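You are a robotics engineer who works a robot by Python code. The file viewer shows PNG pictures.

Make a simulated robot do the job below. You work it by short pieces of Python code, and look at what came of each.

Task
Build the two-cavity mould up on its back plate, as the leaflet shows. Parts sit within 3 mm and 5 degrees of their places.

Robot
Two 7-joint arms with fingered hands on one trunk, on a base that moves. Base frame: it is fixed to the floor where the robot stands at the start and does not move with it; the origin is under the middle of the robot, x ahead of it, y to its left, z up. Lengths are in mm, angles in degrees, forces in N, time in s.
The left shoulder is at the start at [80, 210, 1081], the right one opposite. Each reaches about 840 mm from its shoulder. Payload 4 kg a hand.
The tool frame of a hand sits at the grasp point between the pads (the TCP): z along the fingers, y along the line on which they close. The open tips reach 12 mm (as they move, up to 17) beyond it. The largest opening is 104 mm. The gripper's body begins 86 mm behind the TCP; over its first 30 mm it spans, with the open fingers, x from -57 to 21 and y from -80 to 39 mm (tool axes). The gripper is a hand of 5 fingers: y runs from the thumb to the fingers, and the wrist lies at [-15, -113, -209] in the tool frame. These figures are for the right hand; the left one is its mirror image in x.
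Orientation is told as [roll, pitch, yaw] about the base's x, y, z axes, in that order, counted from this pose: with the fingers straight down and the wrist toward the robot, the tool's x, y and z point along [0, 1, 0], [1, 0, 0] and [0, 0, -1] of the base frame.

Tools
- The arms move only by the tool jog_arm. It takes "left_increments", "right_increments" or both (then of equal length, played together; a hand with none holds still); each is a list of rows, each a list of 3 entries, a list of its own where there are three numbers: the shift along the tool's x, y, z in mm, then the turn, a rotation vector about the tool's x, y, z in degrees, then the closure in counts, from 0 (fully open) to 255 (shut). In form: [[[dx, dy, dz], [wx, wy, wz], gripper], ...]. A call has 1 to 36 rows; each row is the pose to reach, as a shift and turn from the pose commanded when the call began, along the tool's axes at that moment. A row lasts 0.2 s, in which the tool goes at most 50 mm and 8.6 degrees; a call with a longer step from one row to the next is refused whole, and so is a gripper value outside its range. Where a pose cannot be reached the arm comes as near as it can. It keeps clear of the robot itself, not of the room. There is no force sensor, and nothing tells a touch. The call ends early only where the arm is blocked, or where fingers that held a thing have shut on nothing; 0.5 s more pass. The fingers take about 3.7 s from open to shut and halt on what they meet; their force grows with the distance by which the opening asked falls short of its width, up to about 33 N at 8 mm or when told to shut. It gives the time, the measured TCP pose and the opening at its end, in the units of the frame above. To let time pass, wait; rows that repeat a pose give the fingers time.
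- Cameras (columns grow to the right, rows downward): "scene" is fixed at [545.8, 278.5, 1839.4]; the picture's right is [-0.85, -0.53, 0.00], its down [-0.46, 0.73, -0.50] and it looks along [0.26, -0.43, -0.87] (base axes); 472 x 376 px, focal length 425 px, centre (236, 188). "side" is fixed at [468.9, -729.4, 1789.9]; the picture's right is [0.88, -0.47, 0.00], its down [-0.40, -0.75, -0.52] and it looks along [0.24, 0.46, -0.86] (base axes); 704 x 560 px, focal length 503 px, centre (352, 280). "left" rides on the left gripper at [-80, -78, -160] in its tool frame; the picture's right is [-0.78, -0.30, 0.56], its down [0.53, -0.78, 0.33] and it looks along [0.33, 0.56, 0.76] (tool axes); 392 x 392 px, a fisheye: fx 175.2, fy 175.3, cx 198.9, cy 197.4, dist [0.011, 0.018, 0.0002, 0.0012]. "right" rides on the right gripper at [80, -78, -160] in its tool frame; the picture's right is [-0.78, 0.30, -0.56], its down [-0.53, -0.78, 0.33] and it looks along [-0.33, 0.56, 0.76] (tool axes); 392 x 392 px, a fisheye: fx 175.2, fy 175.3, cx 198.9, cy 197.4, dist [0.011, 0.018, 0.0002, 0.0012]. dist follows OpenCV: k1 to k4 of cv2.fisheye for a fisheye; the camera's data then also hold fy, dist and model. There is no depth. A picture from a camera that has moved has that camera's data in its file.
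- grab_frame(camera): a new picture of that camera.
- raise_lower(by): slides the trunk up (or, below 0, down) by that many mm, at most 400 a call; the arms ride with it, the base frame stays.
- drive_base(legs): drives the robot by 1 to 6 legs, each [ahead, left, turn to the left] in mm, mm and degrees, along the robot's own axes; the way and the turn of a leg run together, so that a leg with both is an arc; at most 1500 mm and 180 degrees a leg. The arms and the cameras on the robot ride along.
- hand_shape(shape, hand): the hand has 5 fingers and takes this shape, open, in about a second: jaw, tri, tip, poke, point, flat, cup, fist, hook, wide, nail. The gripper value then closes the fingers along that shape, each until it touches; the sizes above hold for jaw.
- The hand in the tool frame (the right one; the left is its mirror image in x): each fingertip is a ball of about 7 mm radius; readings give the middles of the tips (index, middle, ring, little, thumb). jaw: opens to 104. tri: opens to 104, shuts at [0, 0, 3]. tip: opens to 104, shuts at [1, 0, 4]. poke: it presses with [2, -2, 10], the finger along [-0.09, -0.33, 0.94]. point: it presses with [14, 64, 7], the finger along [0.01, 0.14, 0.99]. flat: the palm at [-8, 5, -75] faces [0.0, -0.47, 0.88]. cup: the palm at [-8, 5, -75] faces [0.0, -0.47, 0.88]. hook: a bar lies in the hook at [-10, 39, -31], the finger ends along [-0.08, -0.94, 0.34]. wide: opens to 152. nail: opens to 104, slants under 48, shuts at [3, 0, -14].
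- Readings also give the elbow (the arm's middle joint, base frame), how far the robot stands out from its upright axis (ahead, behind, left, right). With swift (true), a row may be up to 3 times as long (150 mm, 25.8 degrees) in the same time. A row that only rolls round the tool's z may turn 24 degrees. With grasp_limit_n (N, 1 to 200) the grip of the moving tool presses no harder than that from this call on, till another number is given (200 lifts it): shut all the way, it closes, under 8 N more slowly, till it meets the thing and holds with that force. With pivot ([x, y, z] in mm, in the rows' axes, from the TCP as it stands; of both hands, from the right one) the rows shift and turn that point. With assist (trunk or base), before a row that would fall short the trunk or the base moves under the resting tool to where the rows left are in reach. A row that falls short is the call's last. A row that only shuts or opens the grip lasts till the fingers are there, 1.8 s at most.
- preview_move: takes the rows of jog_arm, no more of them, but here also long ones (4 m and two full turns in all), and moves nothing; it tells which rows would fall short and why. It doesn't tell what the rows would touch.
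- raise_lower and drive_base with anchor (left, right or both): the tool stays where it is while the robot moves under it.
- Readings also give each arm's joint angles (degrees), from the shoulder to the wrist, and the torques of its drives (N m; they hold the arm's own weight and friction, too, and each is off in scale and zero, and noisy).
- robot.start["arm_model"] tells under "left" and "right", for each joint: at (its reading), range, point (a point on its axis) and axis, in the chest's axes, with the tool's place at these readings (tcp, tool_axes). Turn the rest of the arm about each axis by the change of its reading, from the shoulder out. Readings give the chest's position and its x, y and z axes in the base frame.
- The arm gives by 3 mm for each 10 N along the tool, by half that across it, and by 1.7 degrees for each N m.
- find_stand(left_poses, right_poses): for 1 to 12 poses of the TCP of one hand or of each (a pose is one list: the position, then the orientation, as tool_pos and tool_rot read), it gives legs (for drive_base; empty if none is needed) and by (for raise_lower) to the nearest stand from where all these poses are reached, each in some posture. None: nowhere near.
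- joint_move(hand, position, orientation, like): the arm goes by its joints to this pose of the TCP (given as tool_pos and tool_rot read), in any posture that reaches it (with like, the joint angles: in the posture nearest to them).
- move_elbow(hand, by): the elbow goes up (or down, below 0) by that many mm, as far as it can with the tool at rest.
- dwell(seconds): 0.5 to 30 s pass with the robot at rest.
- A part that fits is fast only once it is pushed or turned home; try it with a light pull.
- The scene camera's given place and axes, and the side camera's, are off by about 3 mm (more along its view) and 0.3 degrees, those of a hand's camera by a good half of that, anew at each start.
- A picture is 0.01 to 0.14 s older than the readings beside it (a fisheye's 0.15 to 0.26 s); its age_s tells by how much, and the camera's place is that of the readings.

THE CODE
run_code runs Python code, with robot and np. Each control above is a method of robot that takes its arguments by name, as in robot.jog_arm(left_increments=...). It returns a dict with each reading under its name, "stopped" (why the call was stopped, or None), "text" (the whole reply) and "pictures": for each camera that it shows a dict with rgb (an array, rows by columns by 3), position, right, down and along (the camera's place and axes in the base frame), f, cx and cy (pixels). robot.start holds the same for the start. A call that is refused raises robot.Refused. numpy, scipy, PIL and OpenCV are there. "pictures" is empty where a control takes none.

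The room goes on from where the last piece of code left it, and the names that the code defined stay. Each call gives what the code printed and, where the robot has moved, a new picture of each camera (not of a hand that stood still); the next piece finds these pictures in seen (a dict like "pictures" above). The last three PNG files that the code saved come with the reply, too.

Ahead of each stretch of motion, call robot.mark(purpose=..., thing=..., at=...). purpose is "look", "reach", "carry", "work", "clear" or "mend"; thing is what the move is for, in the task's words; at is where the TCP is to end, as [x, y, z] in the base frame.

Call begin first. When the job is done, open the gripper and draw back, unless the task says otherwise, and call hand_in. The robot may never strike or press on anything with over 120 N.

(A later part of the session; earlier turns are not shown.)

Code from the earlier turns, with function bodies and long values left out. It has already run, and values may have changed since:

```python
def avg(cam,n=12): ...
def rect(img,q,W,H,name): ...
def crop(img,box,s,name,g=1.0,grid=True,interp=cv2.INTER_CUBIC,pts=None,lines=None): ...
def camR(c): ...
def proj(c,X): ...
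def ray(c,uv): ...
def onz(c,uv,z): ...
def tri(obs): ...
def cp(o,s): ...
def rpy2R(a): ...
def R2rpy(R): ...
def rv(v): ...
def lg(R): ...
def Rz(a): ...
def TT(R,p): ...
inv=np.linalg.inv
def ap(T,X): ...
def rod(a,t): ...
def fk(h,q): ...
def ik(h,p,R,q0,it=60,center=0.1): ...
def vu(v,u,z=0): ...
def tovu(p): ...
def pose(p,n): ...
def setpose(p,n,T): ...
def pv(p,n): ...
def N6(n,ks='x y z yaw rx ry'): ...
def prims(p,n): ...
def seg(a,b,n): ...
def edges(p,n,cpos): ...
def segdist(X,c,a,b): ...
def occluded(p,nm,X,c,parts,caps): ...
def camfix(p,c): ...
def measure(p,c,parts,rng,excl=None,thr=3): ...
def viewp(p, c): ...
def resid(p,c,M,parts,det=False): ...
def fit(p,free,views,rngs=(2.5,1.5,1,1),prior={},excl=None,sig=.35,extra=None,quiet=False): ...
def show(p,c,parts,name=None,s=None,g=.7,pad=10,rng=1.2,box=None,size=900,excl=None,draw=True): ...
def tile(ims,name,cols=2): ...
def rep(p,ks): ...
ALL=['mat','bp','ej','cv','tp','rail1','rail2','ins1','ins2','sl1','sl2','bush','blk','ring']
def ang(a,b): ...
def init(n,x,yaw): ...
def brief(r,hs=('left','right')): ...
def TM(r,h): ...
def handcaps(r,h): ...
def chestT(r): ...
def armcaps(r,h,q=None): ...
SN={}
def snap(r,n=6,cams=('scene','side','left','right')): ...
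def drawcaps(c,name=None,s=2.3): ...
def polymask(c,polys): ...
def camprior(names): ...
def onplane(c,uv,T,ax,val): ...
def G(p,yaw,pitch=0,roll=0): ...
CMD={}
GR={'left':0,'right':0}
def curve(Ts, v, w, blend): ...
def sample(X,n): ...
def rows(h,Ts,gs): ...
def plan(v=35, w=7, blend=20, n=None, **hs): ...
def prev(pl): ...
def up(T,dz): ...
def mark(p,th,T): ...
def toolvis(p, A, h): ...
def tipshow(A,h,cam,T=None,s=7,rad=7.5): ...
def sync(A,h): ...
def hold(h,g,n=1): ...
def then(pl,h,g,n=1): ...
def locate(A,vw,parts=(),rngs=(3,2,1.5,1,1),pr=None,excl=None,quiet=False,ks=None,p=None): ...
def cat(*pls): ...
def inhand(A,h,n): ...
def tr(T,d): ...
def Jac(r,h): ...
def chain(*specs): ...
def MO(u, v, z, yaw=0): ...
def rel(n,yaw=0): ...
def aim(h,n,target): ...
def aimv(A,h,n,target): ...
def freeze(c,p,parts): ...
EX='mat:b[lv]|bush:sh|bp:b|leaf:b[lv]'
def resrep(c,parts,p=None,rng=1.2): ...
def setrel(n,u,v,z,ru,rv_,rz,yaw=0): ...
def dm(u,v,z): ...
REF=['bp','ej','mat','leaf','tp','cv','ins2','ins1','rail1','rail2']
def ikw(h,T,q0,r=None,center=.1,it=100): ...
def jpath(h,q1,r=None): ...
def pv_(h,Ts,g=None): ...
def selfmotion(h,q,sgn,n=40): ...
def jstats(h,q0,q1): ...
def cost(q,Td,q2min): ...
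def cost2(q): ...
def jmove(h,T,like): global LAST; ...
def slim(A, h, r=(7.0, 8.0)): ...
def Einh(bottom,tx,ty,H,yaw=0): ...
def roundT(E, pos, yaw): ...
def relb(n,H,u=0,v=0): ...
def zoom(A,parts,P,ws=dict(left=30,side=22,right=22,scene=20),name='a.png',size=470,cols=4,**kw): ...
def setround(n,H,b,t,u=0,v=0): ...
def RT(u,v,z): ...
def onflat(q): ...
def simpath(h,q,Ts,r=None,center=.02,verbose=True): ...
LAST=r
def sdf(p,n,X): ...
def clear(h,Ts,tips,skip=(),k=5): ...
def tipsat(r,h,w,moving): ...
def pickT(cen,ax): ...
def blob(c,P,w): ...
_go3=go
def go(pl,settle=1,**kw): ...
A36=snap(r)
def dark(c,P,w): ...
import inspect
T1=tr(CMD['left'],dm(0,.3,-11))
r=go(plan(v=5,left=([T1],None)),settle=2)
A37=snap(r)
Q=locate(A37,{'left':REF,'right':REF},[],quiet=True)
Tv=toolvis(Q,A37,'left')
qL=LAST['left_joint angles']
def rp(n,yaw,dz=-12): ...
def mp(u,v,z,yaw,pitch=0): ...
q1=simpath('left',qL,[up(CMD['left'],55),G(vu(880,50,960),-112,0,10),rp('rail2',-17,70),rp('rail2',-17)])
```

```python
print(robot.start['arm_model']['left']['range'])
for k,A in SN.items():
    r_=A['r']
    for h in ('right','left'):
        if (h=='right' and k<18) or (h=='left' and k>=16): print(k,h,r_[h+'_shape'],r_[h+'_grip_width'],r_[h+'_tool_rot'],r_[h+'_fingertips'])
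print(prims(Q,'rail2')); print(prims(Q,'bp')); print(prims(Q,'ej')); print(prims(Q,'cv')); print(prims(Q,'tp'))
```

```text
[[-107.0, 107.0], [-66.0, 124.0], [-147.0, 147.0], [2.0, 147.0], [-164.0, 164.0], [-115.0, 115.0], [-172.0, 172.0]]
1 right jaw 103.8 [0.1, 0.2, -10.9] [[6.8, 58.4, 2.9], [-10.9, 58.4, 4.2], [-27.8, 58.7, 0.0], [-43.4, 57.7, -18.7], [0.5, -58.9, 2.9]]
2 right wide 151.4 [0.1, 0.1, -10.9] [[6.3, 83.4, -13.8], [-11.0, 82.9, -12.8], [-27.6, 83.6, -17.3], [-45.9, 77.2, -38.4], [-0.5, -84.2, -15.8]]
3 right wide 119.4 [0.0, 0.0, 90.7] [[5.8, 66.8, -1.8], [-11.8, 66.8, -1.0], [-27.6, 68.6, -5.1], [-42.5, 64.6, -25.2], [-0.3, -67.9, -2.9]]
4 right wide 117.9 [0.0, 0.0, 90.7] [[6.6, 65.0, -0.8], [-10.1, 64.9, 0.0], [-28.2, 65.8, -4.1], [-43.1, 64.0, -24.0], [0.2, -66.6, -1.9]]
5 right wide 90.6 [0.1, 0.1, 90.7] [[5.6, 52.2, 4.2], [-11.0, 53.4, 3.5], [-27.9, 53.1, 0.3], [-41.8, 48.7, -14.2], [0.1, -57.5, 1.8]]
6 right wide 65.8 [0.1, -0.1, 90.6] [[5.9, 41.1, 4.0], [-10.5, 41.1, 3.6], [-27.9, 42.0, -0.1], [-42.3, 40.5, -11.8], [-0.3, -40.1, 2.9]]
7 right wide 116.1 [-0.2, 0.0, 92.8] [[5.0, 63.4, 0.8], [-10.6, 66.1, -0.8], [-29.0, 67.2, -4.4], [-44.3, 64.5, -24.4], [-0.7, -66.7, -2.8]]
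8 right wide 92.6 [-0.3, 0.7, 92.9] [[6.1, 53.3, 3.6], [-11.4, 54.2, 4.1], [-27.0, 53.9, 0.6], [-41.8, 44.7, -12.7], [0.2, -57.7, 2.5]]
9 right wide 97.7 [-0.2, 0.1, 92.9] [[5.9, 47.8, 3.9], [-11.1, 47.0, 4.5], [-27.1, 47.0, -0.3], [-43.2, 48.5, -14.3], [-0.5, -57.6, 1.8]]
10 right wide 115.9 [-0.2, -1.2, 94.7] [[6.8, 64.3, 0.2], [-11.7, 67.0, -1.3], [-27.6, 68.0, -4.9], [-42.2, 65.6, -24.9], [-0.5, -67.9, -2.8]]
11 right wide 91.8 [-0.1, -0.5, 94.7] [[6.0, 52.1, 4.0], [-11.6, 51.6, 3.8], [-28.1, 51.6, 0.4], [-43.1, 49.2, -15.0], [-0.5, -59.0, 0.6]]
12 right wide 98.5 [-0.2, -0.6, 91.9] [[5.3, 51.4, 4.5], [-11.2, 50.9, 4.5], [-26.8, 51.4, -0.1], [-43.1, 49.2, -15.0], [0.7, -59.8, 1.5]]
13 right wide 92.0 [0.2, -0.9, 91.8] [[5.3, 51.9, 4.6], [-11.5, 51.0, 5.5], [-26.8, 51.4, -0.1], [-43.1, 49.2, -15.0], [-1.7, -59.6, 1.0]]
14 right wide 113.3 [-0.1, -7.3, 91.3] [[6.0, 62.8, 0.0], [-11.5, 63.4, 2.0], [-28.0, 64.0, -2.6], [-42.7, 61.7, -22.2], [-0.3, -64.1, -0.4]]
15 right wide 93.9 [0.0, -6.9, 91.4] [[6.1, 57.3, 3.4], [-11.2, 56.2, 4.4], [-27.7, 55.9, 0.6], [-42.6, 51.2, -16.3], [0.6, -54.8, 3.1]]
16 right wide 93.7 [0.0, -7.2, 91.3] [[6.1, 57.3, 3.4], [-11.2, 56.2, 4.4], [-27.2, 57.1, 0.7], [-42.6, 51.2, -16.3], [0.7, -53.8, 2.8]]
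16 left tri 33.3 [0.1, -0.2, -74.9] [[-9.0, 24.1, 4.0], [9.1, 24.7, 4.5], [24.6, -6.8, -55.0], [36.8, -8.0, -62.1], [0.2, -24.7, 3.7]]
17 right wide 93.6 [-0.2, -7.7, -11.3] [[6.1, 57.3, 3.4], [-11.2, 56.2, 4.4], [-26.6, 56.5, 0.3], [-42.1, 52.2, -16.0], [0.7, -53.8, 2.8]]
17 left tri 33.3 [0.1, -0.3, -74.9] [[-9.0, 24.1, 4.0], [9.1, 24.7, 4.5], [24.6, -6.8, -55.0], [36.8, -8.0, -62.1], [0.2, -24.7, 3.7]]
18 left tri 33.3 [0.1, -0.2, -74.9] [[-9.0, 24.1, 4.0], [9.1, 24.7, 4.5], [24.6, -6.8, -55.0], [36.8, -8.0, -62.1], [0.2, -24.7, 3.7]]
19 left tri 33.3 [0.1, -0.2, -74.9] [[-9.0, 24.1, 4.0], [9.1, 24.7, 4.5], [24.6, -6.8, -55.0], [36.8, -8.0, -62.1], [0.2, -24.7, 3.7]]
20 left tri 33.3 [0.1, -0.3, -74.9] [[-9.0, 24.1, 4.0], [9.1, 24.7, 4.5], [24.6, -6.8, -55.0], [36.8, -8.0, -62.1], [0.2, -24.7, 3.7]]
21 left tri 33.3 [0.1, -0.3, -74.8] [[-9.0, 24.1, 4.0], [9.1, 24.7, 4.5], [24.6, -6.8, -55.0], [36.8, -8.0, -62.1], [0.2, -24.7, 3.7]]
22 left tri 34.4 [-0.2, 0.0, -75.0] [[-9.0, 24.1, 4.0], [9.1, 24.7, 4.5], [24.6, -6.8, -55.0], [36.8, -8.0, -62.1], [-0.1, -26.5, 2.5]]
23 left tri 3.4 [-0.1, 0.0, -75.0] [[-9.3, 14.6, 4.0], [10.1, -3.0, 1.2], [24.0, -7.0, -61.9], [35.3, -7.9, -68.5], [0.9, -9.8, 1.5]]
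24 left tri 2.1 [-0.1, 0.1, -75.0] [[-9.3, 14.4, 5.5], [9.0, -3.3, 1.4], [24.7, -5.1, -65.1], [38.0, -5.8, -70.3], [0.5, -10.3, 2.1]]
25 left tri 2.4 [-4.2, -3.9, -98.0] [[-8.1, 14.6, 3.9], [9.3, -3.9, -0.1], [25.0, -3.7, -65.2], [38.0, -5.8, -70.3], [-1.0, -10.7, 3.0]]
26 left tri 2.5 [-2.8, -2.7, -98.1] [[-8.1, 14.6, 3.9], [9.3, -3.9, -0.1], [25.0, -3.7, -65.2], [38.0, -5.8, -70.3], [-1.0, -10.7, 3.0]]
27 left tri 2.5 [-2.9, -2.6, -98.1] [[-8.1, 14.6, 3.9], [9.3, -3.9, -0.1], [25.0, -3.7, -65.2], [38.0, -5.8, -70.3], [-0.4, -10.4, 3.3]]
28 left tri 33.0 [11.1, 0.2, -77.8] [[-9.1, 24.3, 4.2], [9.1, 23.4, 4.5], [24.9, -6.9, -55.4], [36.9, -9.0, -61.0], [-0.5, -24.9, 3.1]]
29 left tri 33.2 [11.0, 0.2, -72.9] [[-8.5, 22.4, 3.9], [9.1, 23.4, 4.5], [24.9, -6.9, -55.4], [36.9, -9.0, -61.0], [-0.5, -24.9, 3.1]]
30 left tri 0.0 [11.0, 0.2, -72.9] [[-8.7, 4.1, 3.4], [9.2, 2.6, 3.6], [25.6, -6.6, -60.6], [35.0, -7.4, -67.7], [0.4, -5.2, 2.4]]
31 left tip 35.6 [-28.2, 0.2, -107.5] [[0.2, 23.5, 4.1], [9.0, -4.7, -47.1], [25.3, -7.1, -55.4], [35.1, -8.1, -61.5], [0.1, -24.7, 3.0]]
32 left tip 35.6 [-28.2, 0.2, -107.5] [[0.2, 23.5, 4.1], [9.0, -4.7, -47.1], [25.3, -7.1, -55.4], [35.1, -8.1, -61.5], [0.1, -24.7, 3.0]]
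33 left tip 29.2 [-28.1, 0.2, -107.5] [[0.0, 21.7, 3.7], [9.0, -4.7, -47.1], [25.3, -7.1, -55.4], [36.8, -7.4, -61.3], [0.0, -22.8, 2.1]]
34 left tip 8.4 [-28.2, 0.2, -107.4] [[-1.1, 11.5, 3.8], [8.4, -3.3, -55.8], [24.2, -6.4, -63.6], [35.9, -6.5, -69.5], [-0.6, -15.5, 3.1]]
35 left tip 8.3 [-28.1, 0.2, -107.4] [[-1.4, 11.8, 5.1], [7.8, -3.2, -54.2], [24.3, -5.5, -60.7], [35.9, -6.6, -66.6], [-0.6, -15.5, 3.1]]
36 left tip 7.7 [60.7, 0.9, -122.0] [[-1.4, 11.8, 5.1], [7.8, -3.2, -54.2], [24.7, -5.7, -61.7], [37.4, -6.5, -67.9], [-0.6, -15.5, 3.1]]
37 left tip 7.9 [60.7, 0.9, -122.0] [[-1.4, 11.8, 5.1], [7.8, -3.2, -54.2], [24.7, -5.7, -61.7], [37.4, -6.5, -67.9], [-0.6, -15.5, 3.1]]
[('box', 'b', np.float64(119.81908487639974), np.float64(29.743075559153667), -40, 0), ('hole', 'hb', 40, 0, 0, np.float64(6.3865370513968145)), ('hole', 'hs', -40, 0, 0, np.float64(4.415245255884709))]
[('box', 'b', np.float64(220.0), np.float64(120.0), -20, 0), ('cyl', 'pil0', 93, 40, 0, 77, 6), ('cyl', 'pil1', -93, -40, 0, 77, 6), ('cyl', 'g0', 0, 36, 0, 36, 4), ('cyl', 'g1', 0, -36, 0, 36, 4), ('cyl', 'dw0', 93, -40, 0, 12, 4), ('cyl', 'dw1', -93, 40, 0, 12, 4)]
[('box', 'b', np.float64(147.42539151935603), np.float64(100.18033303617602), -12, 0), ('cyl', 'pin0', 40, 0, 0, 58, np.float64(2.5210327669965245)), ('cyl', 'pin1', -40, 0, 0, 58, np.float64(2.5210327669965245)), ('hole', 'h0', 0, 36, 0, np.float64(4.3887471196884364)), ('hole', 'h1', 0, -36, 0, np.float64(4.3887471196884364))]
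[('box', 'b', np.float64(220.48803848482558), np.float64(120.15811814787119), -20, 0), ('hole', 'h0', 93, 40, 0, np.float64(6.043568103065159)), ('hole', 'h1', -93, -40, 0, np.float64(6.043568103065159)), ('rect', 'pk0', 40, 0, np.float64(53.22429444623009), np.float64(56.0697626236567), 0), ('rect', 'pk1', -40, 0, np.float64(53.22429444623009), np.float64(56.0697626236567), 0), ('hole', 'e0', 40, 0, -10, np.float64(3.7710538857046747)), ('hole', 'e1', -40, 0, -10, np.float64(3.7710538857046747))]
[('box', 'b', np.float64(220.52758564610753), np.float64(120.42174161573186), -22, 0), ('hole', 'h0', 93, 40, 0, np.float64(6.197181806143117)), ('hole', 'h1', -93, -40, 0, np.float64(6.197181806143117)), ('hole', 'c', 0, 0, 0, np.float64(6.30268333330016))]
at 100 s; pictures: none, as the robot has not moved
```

```python
Tdn=tr(CMD['left'],dm(0,.3,-15.5))
Tu=tr(Tdn,dm(0,-12,62))
Th=rp('rail2',Q['rail2.yaw']-90,62)
def pvpl(pl):
    r_=robot.preview_move(**{h+'_increments':rows(h,a[0],a[1]) for h,a in pl.items()}); return r_['text'].split('\n')[0][:400]
tips=LAST['left_fingertips']
for nm,via in dict(direct=[],a=[G(vu(870,20,975),-85,0,25)],b=[G(vu(880,50,960),-112,0,10)],c=[G(vu(860,20,975),-60,0,35)]).items():
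    pl=plan(left=([Tu]+via+[Th],180))
    print(nm,len(pl['left'][0]),pvpl(pl)); clear('left',[tr(T_,[1,-1,-5]) for T_ in pl['left'][0][2:]],tips,skip=['sl2'],k=5)
```

```text
direct 21 every row is in reach
bp/thD 8@4  bp/idxD 8@5
a 22 every row is in reach
bp/thD 23@3  bp/idxD 30@4
b 25 every row is in reach
bp/thD 14@3  bp/idxD 17@4  ej/thD 39@0
c 21 every row is in reach
bp/thD 26@4  bp/idxD 31@5
at 100 s; pictures: scene, side
```

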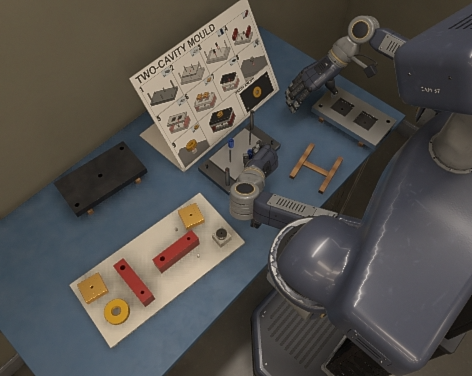

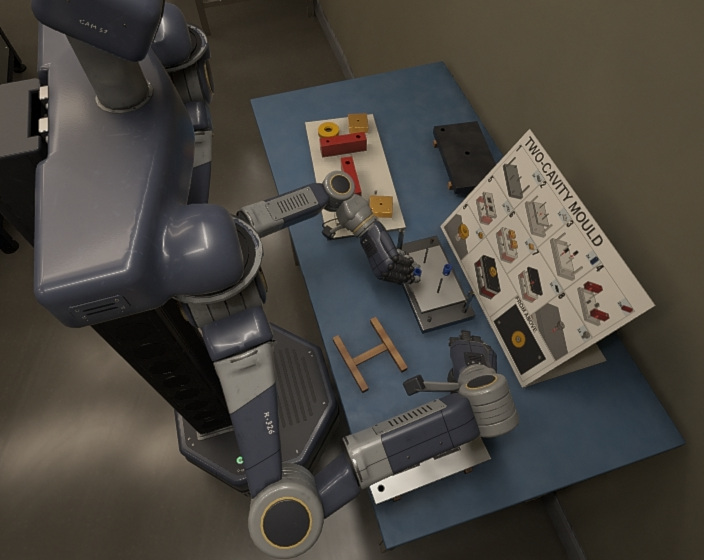

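```python
r=go(plan(v=7,left=([Tdn],None)),settle=0)
mark('clear','spring',Tu)
r=go(hold('left',180,1),settle=0)
A38=snap(r); slim(A38,'left')
Q=locate(A38,{'left':REF,'right':REF},[],quiet=True)
setround('sl2',26,[0,0,12],[0,0],0,-36)
zoom(A38,['bp','ej','sl2','sl1'],pose(Q,'sl2')[:3,3]-[0,0,14],rng=0)
Tv=toolvis(Q,A38,'left'); print(Tv[:3,3]-CMD['left'][:3,3])
```

```text
t 101.2 stopped None base [436.5, -133.7, -11.1] chest [438.1, -137.1, 1241.5]
left [852.8, -296.1, 873.3] [60.7, 0.9, -122.0] w 7.4 tip 
  tips [[-1.4, 11.8, 5.1], [7.8, -3.2, -54.2], [24.7, -5.7, -61.7], [37.4, -6.5, -67.9], [-0.6, -15.5, 3.1]] 
  q [-97.1, 45.9, 115.0, 98.0, 27.0, -74.3, -168.4] tau [0.64, 8.48, -3.8, 4.32, 1.22, -0.13, 0.1] elbow [470.0, -150.0, 1036.7]
   left meas-cmd [ 0.3  -2.08 -2.66] [0.1 0.2 0. ]
!! ["left joints allow a turn about the tool's z of: [120.0, -190.0]"]
t 102.6 stopped None base [436.5, -133.7, -11.1] chest [438.1, -137.1, 1241.5]
left [852.8, -296.1, 873.5] [60.7, 0.9, -122.0] w 29.7 tip 
  tips [[0.2, 22.9, 4.3], [8.7, -4.4, -47.8], [23.9, -7.8, -56.4], [36.3, -9.7, -61.6], [0.1, -23.6, 2.9]] 
  q [-97.1, 45.9, 115.0, 98.0, 27.0, -74.3, -168.4] tau [0.6, 8.14, -3.57, 4.17, 1.18, -0.11, 0.06] elbow [470.0, -150.0, 1036.7]
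   left meas-cmd [ 0.3  -2.08 -2.46] [0.1 0.2 0. ]
!! ["left joints allow a turn about the tool's z of: [120.0, -190.0]"]
[ 0.53 -0.94 -4.46]
at 103 s; pictures: scene, left, side, a.png
```

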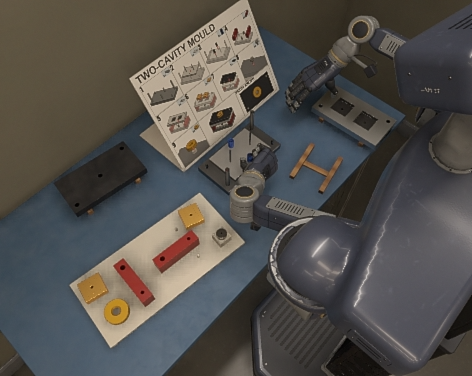

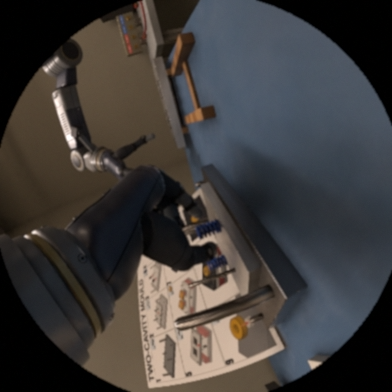

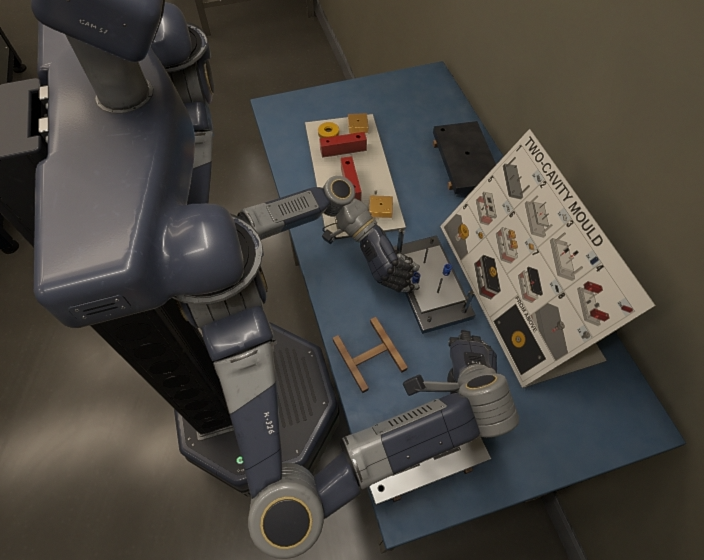

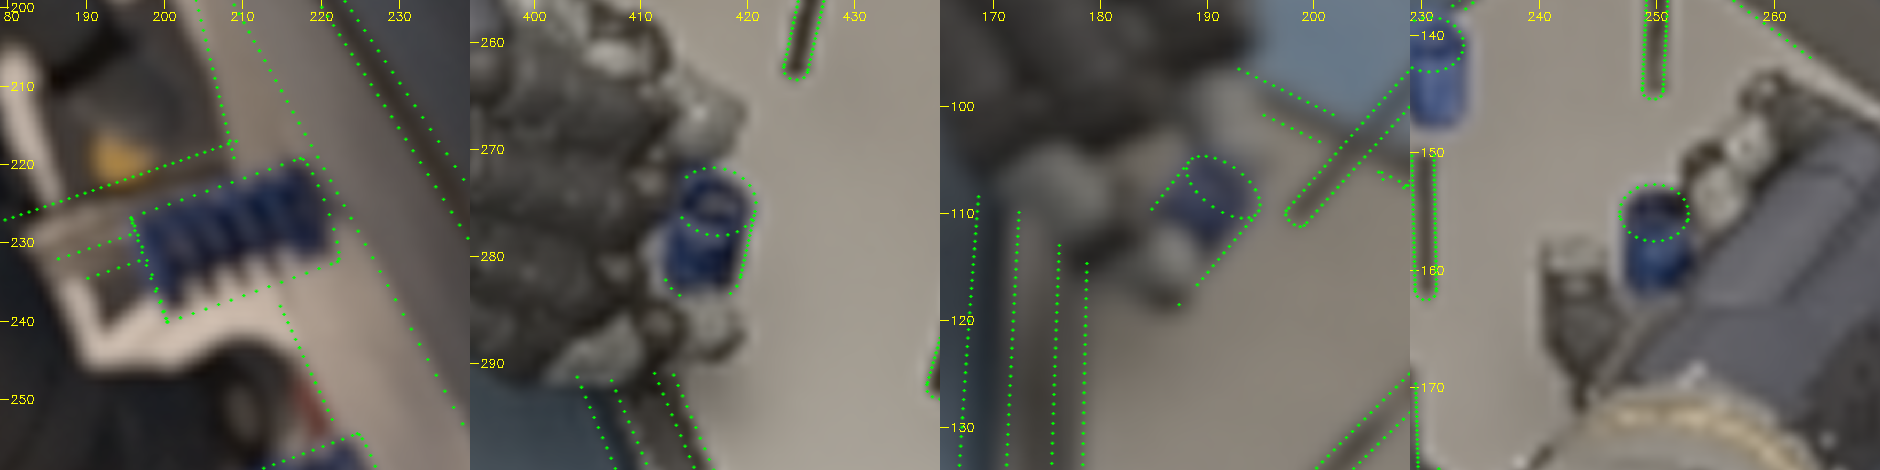

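```python
print(pv(Q,'rail2'),pv(Q,'rail1'))
Q=locate(A38,{'scene':['rail1','rail2'],'side':['rail1','rail2']},['rail1','rail2'],ks='x y yaw')
Th=rp('rail2',Q['rail2.yaw']-90,50)
Tu=tr(CMD['left'],dm(0,-12,62))
pl=plan(left=([Tu,G(vu(860,20,975),-60,0,35),Th],[(0,180),(.25,180),(.9,40),(1,40)]))
mark('reach','rail',rp('rail2',Q['rail2.yaw']-90,-13))
r=go(pl,settle=0,grasp_limit_n=25)
r=robot.hand_shape(shape='jaw',hand='left'); LAST=r; GR['left']=0; brief(r,['left'])
A39=snap(r)
Q=locate(A39,{'left':REF+['bush','ring'],'scene':['rail1','rail2'],'side':['rail1','rail2']},['rail1','rail2'],ks='x y yaw',rngs=(5,3,2,1.5,1,1))
zoom(A39,['mat','rail1','rail2','ins2','bush'],pose(Q,'rail2')[:3,3]-[0,0,14],ws=dict(left=70,side=50,scene=45),size=600,rng=0)
```

```text
[874.08  31.15 869.33  72.64   0.     0.  ] [914.48 148.41 869.36 -16.32   0.     0.  ]
fit n [321, 267] rms px [0.137, 0.2]
  rail1 [914.57 148.39 869.36 -16.24   0.     0.  ] sd [0.12 0.08 0.   0.12 0.   0.  ]
  rail2 [873.98  31.01 869.33  72.64   0.     0.  ] sd [0.08 0.16 0.   0.12 0.   0.  ]
t 107.8 stopped None base [436.5, -133.7, -11.1] chest [439.0, -134.7, 1239.7]
left [874.1, 28.1, 917.4] [0.0, 0.2, -17.4] w 90.2 tip 
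  tips [[-0.1, 49.6, 4.0], [8.7, -4.4, -47.8], [23.9, -7.8, -56.4], [36.3, -9.7, -61.6], [0.0, -52.7, 2.9]] 
  q [-44.7, 84.5, 118.1, 124.8, -30.0, -75.6, -103.1] tau [0.23, 10.14, -3.86, 2.09, 0.76, -0.26, -0.01] elbow [710.6, -199.7, 1220.0]
   left meas-cmd [ 0.12 -2.91 -1.93] [ 0.06  0.19 -0.04]
!! ["left joints allow a turn about the tool's z of: [100.0, -30.0]"]
t 108.7 stopped None base [436.5, -133.7, -11.1] chest [439.1, -134.7, 1239.7]
left [874.1, 28.2, 917.8] [0.1, 0.2, -17.4] w 102.9 jaw 
  tips [[-5.2, 56.8, 3.3], [10.9, 56.5, 5.1], [25.9, 50.9, 1.3], [43.4, 48.1, -15.2], [-0.7, -59.3, 2.5]] 
  q [-44.8, 84.5, 118.1, 124.8, -30.1, -75.6, -103.1] tau [0.66, 9.85, -3.77, 1.91, 0.94, -0.26, -0.01] elbow [710.6, -199.7, 1220.0]
fit n [1437, 151, 77] rms px [0.189, 0.131, 0.149]
  rail1 [914.52 148.38 869.36 -16.12   0.     0.  ] sd [0.13 0.09 0.   0.13 0.   0.  ]
  rail2 [874.04  30.93 869.33  72.57   0.     0.  ] sd [0.08 0.14 0.   0.1  0.   0.  ]
  L39 [ 1.18 -1.21 -1.07 -0.06  0.01 -0.09] sd [0.13 0.1  0.05 0.01 0.02 0.02]
  tool left [874.43  28.98 919.26] [  0.16   0.02 -17.37] vis-cmd [ 0.45 -2.03 -0.07] [ 0.16 -0.03 -0.01]
at 109 s; pictures: scene, left, side
```

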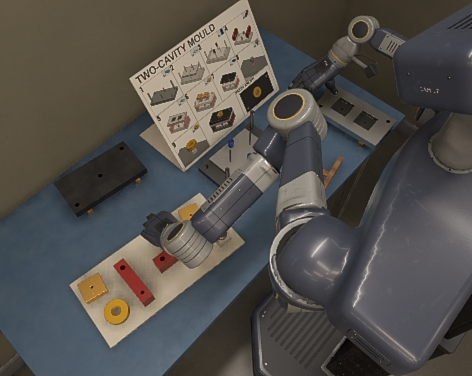

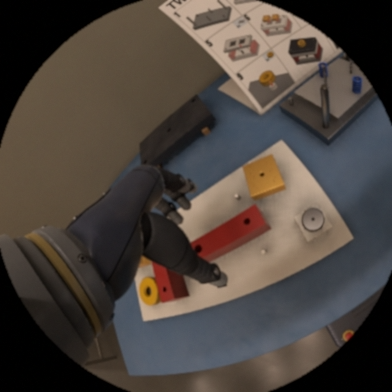

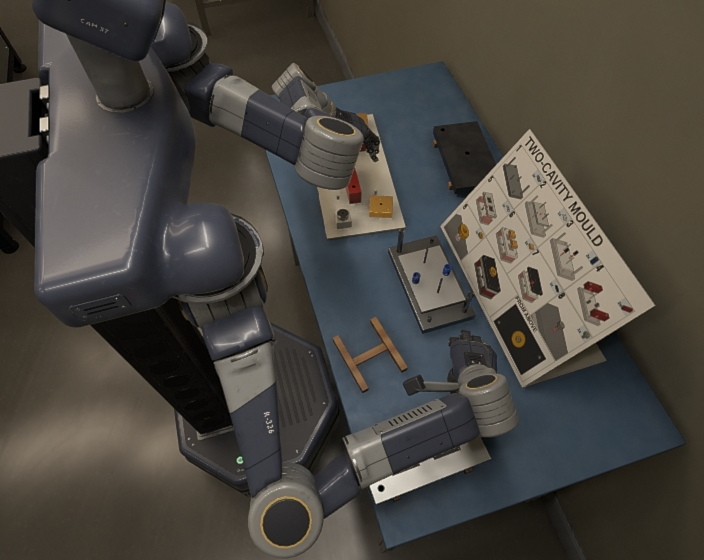

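```python
sync(A39,'left')
Tg=rp('rail2',Q['rail2.yaw']-90,-13)@TT(np.eye(3),[-1,0,0])
clear('left',[Tg],tipsat(LAST,'left',48,range(5)),skip=['rail2'])
r=go(plan(n=9,left=([Tg],[(0,20),(.9,150),(1,150)])),settle=1)
A40=snap(r)
Q=locate(A40,{'left':REF+['bush','ring'],'scene':['rail1','rail2'],'side':['rail1','rail2']},['rail2'],ks='x y yaw')
E=inhand(A40,'left','rail2')
```

```text
mat/thD 13@0  mat/idxD 14@0  mat/midD 14@0  mat/ringD 18@0  table/thD 19@0
t 111.2 stopped None base [436.5, -133.7, -11.1] chest [439.0, -134.7, 1239.3]
left [875.2, 30.4, 856.0] [0.1, 0.2, -17.4] w 51.1 jaw 
  tips [[-6.1, 42.6, 4.1], [11.5, 27.8, 4.3], [26.4, 29.9, 0.2], [42.1, 33.4, -12.0], [0.4, -28.7, 2.6]] 
  q [-43.6, 76.0, 127.3, 117.6, -18.6, -72.2, -106.8] tau [0.46, 9.67, -3.7, 2.85, 0.81, -0.22, 0.03] elbow [715.7, -189.8, 1178.8]
   left meas-cmd [ 1.46  0.42 -0.33] [0.16 0.16 0.03]
!! ["left joints allow a turn about the tool's z of: [100.0, -360.0]"]
fit n [1270, 151, 41] rms px [0.197, 0.139, 0.162]
  rail2 [874.02  30.89 869.33  72.63   0.     0.  ] sd [0.1  0.12 0.   0.15 0.   0.  ]
  L40 [ 0.2   0.4  -0.15  0.07 -0.11 -0.07] sd [0.1  0.08 0.04 0.01 0.02 0.02]
  tool left [874.26  30.87 856.5 ] [  0.2    0.04 -17.37] vis-cmd [0.52 0.89 0.17] [ 0.2  -0.03  0.07]
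in hand rail2 [ -0.01  -0.25 -12.83] tilt [ 0.2  -0.04] xdir 0.01
at 111 s; pictures: scene, left, side
```

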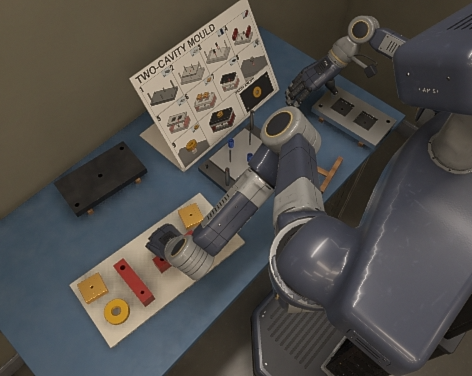

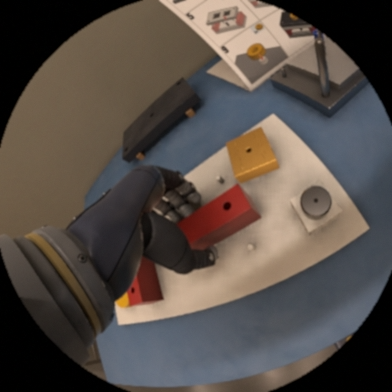

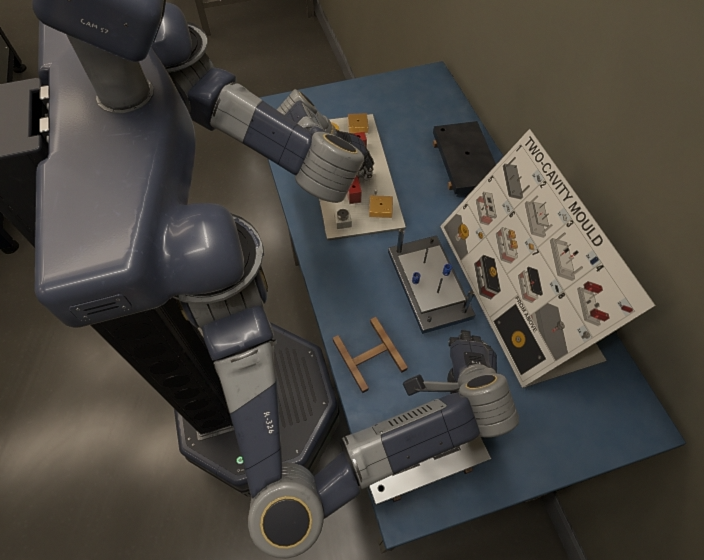

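```python
g_=robot.grab_frame(camera='left'); print(g_['text'][:600]); print([k for k in g_ if 'left' in k])
tile([tipshow(A40,'left',c_) for c_ in('left','side','scene')],'a.png',3)
print(r['text'][:1500])
```

```text
taken
[]
time: 111.2
left_tool_pos: [875.2, 30.4, 856.0]
left_tool_rot: [0.1, 0.2, -17.4]
left_grip_width: 51.1
left_shape: jaw
left_fingertips: [[-6.1, 42.6, 4.1], [11.5, 27.8, 4.3], [26.4, 29.9, 0.2], [42.1, 33.4, -12.0], [0.4, -28.7, 2.6]]
left_joint angles: [-43.6, 76.0, 127.3, 117.6, -18.6, -72.2, -106.8]
left_joint torques: [0.46, 9.67, -3.7, 2.85, 0.81, -0.22, 0.03]
left_elbow: [715.7, -189.8, 1178.8]
right_tool_pos: [789.3, -530.5, 905.9]
right_tool_rot: [-0.1, -0.2, 54.0]
right_grip_width: 118.9
right_shape: wide
right_fingertips: [[6.3, 64.3, -1.5], [-11.4, 65.8, -0.6], [-26.8, 65.5, -4.8], [-43.6, 62.4, -24.5], [-0.5, -66.2, -1.0]]
right_joint angles: [84.0, 60.3, -86.5, 90.0, 93.2, -75.2, -64.3]
right_joint torques: [-1.3, 9.05, 4.83, 2.57, 0.76, 0.37, -0.24]
right_elbow: [435.7, -612.3, 1090.7]
left joints allow a turn about the tool's z of: [100.0, -360.0]
trunk travel left (down, up): [-615.0, 225.0]
robot x, y, heading: [436.5, -133.7, -11.1]
stands out: [497.0, 270.0, 317.0, 536.0]
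chest position: [439.0, -134.7, 1239.3]
chest axes: [[0.9817, -0.1906, -0.0021], [0.1906, 0.9817, 0.0012], [0.0018, -0.0016, 1.0]]
at 111 s; pictures: a.png
```

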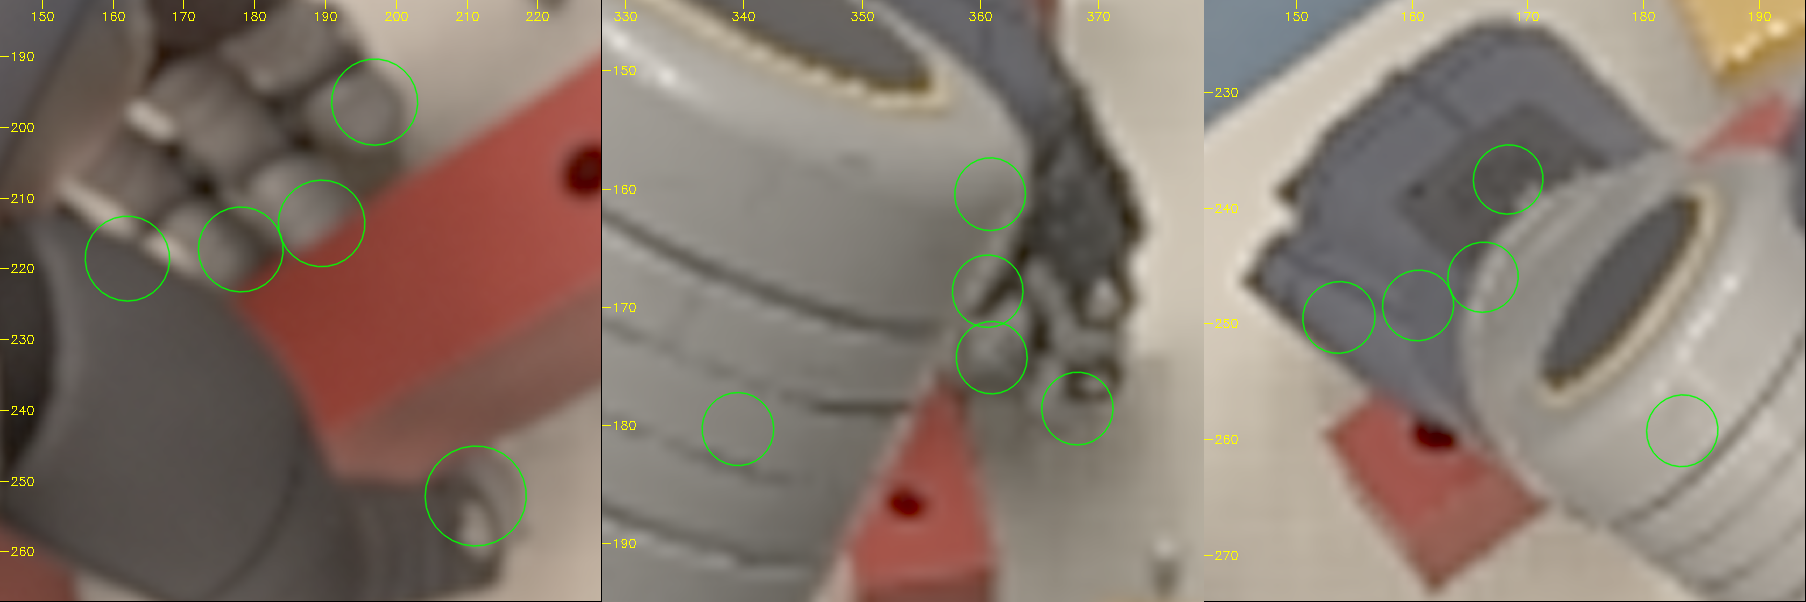

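```python
r=go(hold('left',168,1),settle=0)
```

```text
t 112.5 stopped None base [436.5, -133.7, -11.1] chest [439.0, -134.7, 1239.3]
left [875.2, 30.5, 856.1] [0.1, 0.2, -17.4] w 35.9 jaw 
  tips [[-5.8, 24.9, 4.2], [10.4, 24.8, 4.0], [26.5, 26.2, 0.1], [42.6, 27.3, -12.8], [-0.2, -25.8, 3.1]] 
  q [-43.6, 76.0, 127.3, 117.6, -18.6, -72.2, -106.8] tau [0.41, 9.4, -3.68, 2.64, 0.81, -0.21, 0.04] elbow [715.7, -189.8, 1178.8]
   left meas-cmd [ 1.46  0.52 -0.23] [0.16 0.16 0.03]
!! ["left joints allow a turn about the tool's z of: [100.0, -360.0]"]
at 112 s; pictures: scene, left, side
```

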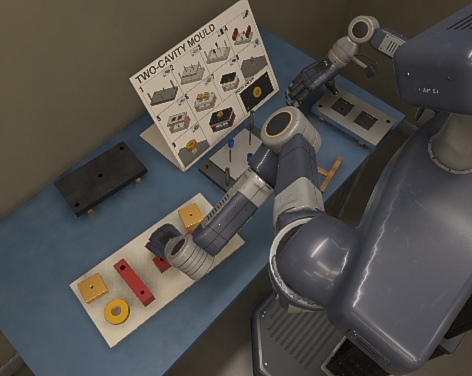

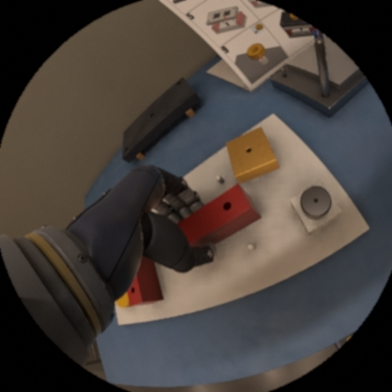

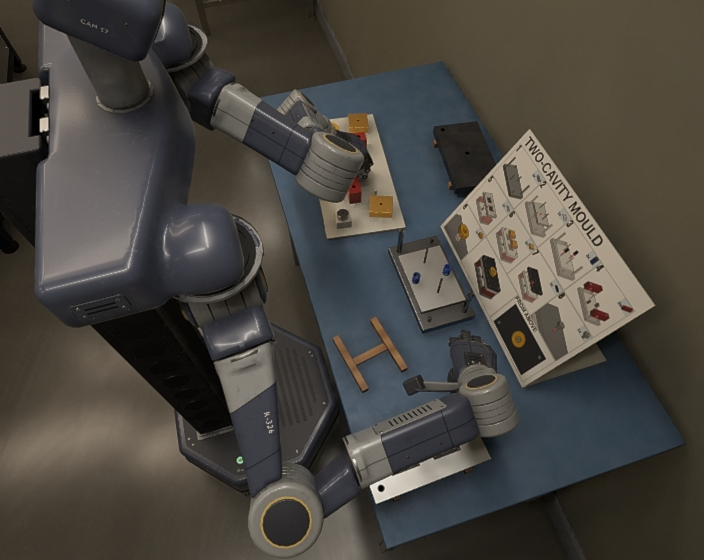

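```python
r=go(hold('left',215,1),settle=0,grasp_limit_n=25)
A41=snap(r); slim(A41,'left')
Q=locate(A41,{'left':REF+['bush','ring'],'scene':['rail1','rail2'],'side':['rail1','rail2']},['rail2'],rngs=(5,3,2,1.5,1,1))
E=inhand(A41,'left','rail2')
zoom(A41,['rail2'],pose(Q,'rail2')[:3,3]-[0,0,14],ws=dict(left=70,side=45,scene=40),size=600,rng=0)
```

```text
t 114.2 stopped None base [436.5, -133.7, -11.1] chest [438.7, -134.6, 1239.3]
left [875.5, 30.5, 855.8] [0.1, 0.0, -17.5] w 23.6 jaw 
  tips [[-5.5, 19.9, 3.2], [11.4, 20.1, 3.4], [27.8, 18.8, -0.9], [43.5, 16.8, -11.6], [-1.5, -18.8, 2.6]] 
  q [-43.6, 75.9, 127.3, 117.4, -18.5, -72.3, -106.8] tau [0.3, 9.19, -2.84, 1.87, 0.72, -0.08, 0.12] elbow [713.0, -193.1, 1178.1]
   left meas-cmd [ 1.76  0.52 -0.53] [ 0.1  -0.03 -0.07]
!! ["left joints allow a turn about the tool's z of: [100.0, -360.0]"]
fit n [1256, 153, 95] rms px [0.2, 0.146, 0.229]
  rail2 [873.91  30.04 870.22  76.17  -0.53  -0.25] sd [0.27 0.16 0.48 0.32 0.19 0.63]
  L41 [ 0.04  0.41 -0.35  0.08 -0.13 -0.04] sd [0.1  0.08 0.04 0.01 0.02 0.02]
  tool left [874.39  30.99 856.38] [  0.2    0.   -17.46] vis-cmd [0.65 1.01 0.06] [ 0.2  -0.06 -0.03]
in hand rail2 [ -1.    -0.18 -13.84] tilt [-0.08 -0.52] xdir -3.63
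at 114 s; pictures: scene, left, side
```

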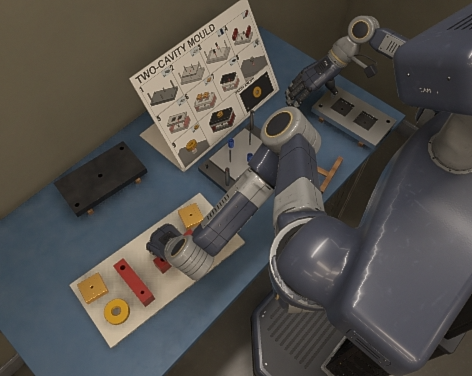

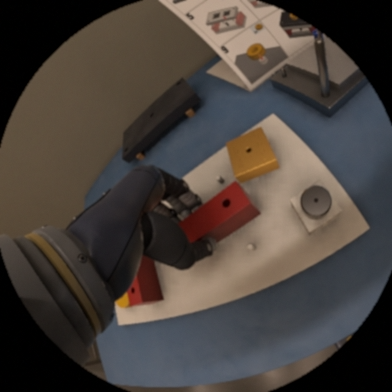

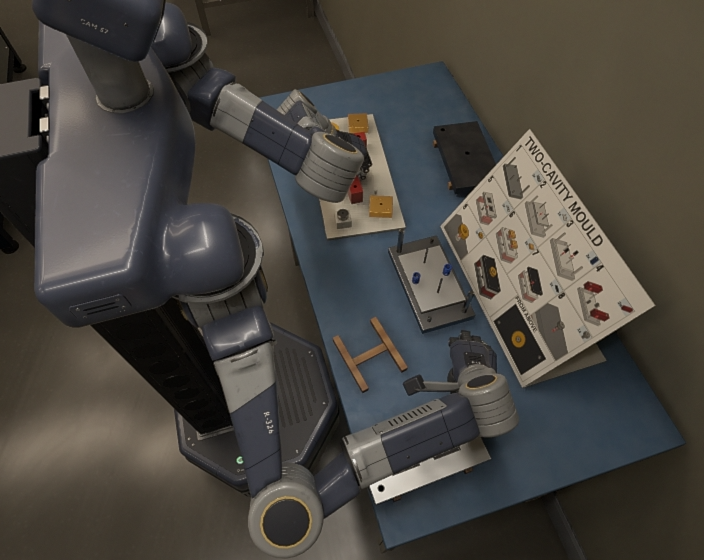

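```python
REF=['bp','ej','mat','leaf','tp','cv','ins2','ins1','rail1']
mark('carry','rail',MO(-93,0,40,-90)@inv(E))
r=go(plan(v=8,left=([up(CMD['left'],16)],None)),settle=1)
A42=snap(r); slim(A42,'left'); Q['rail2.z']+=15
Q=locate(A42,{'left':REF+['bush','ring','rail2'],'scene':['rail2'],'side':['rail2']},['rail2'],rngs=(5,3,2,1.5,1,1))
E=inhand(A42,'left','rail2')
zoom(A42,['rail2'],pose(Q,'rail2')[:3,3]-[0,0,14],ws=dict(left=70,side=45,scene=40),size=600,rng=0,cols=3)
```

```text
t 115.5 stopped None base [436.5, -133.7, -11.1] chest [439.4, -134.6, 1239.4]
left [874.7, 30.9, 870.6] [0.1, 0.1, -17.4] w 23.7 jaw 
  tips [[-5.5, 19.9, 3.2], [11.4, 20.1, 3.4], [27.8, 18.8, -0.9], [43.5, 16.8, -11.6], [-1.5, -18.8, 2.6]] 
  q [-43.7, 78.1, 125.6, 119.6, -20.9, -73.1, -106.4] tau [0.97, 10.07, -4.25, 2.72, 1.21, -0.32, 0.06] elbow [713.4, -193.0, 1190.6]
   left meas-cmd [ 0.96  0.92 -1.73] [0.13 0.07 0.03]
!! ["left joints allow a turn about the tool's z of: [100.0, -60.0]"]
fit n [1279, 17, 83] rms px [0.21, 0.1, 0.271]
  rail2 [873.96  29.7  884.19  77.22   0.17  -1.26] sd [0.25 0.14 0.41 0.27 0.22 0.47]
  L42 [ 1.33 -0.71 -0.67 -0.01  0.02 -0.19] sd [0.1  0.08 0.04 0.01 0.02 0.02]
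  tool left [874.07  30.85 870.83] [  0.2    0.04 -17.35] vis-cmd [ 0.33  0.88 -1.5 ] [ 0.2  -0.02  0.08]
in hand rail2 [ -1.09   0.23 -13.36] tilt [-1.04  0.23] xdir -4.57
at 116 s; pictures: scene, left, side, a.png
```

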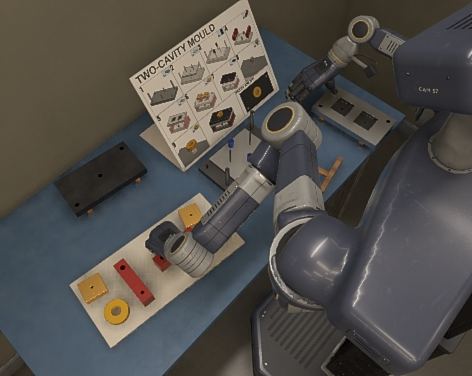

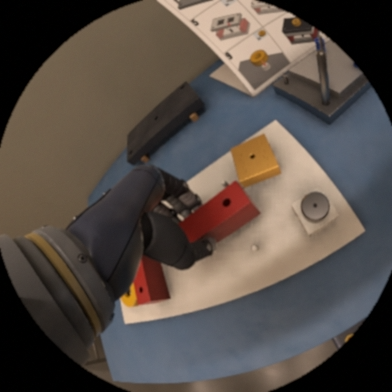

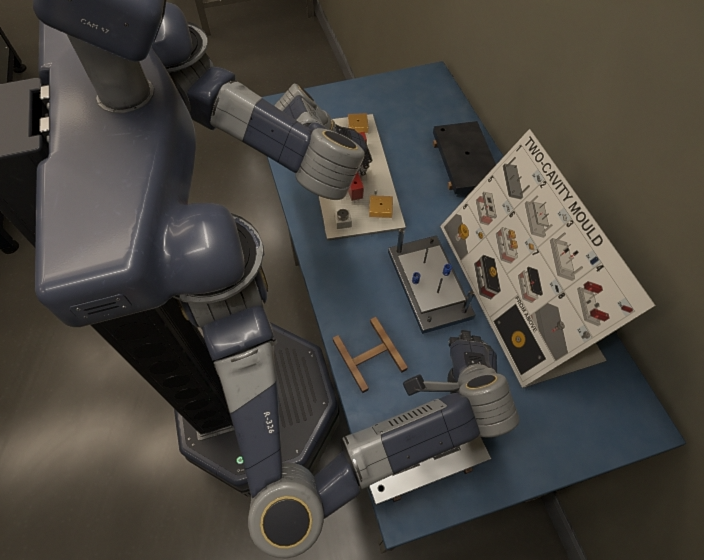

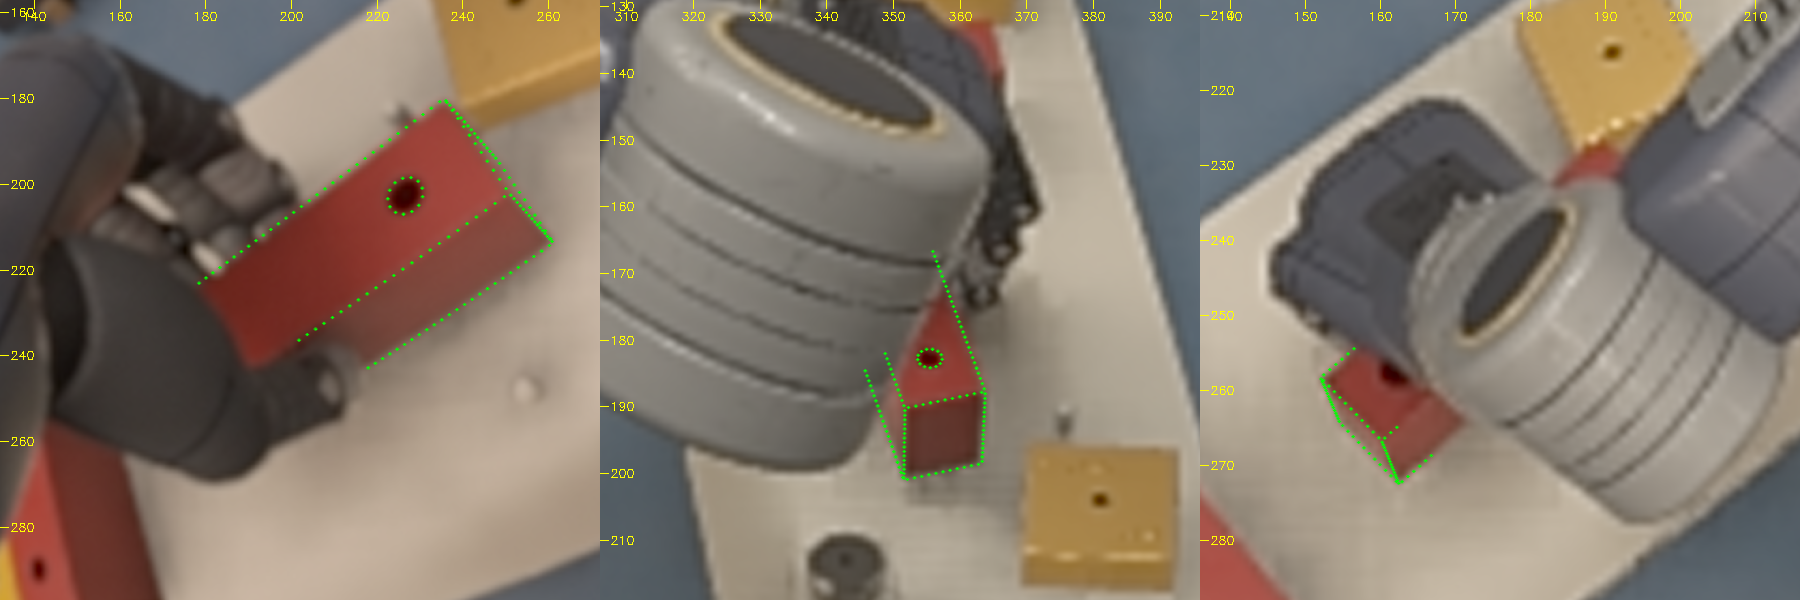

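```python
def capts(caps,n=10): return np.vstack([a+(b-a)*np.linspace(0,1,n)[:,None] for a,b,rr in caps]),np.repeat([c_[2] for c_ in caps],n)
def hcaps(h,T_,tips): return handcaps({h+'_fingertips':tips,h+'_tool_pos':T_[:3,3],h+'_tool_rot':R2rpy(T_[:3,:3])},h)
def handgap(TL,TR,tl=None,tr_=None):
    a,ra=capts(hcaps('left',TL,LAST['left_fingertips'] if tl is None else tl)); b,rb=capts(hcaps('right',TR,LAST['right_fingertips'] if tr_ is None else tr_))
    return (np.linalg.norm(a[:,None]-b,axis=2)-ra[:,None]-rb).min()
Er2=E.copy()
Tfin=MO(-93,0,40,-90)@inv(Er2); Thov=MO(-93,0,131,-90)@inv(Er2)
print(R2rpy(Tfin[:3,:3]),[round(handgap(up(Tfin,z_),CMD['right'])) for z_ in(0,30,60,90)],handgap(Tfin,CMD['right'],tipsat(LAST,'left',42,range(5))))
clear('left',[up(Tfin,z_) for z_ in(0,10,20,30,60,90)],LAST['left_fingertips'],skip=['rail2'],k=8)
clear('left',[up(Tfin,z_) for z_ in(0,10,20,30,60,90)],tipsat(LAST,'left',40,range(5)),skip=['rail2'],k=8)
v1=up(CMD['left'],60); v2=TT(Rz(-45)@CMD['left'][:3,:3],MO(150,-30,135)[:3,3]); v3=tr(Thov,dm(45,0,16))
pl=plan(v=30,w=6,blend=30,left=([v1,v2,v3,Thov],None)); print(len(pl['left'][0]),pvpl(pl))
def partclear(n,E_,Ts_,others=None):
    pr=[q_ for q_ in prims(Q,n) if q_[0] in('box','cyl')]; X=[]
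    for q_ in pr:
        if q_[0]=='box': X+=[[x,y,z_] for x in np.linspace(-q_[2]/2,q_[2]/2,int(q_[2]/6)) for y in np.linspace(-q_[3]/2,q_[3]/2,int(q_[3]/6)) for z_ in q_[4:6]]
        else: X+=[[q_[2]+k_*q_[6]*np.cos(a),q_[3]+k_*q_[6]*np.sin(a),z_] for a in np.linspace(0,6.28,16) for k_ in(.5,1) for z_ in q_[4:6]]
    X=np.array(X); o=[]
    for T_ in Ts_:
        W=ap(T_@E_,X); d={m:sdf(Q,m,W).min() for m in (others or ALL) if m!=n}; m=min(d,key=d.get); o.append('%s %.0f'%(m,d[m]))
    print(' | '.join(o))
partclear('rail2',Er2,pl['left'][0])
```

```text
[  -1.04   -0.23 -105.82] [40, 45, 53, 58] 36.40440882119609
ej/thD 2@0  ej/thP 4@0  bp/litD 5@0  ej/thB 7@0  bp/ringD 9@0  bp/thD 13@0  bp/midD 14@0  bp/idxD 14@0
ej/thP -1@0  ej/thD 1@0  ej/thB 5@0  bp/thD 13@0  bp/litD 15@0  bp/idxD 16@0  bp/midD 16@0  bp/ringD 17@0
21 every row is in reach
ins2 16 | ins2 27 | ins2 46 | bush 53 | bush 56 | bush 62 | bush 71 | bp 63 | bp 47 | bp 37 | bp 31 | bp 30 | bp 31 | bp 33 | ej 38 | ej 38 | ej 38 | ej 35 | bp 23 | bp 16 | bp 14
at 116 s; pictures: scene, side
```

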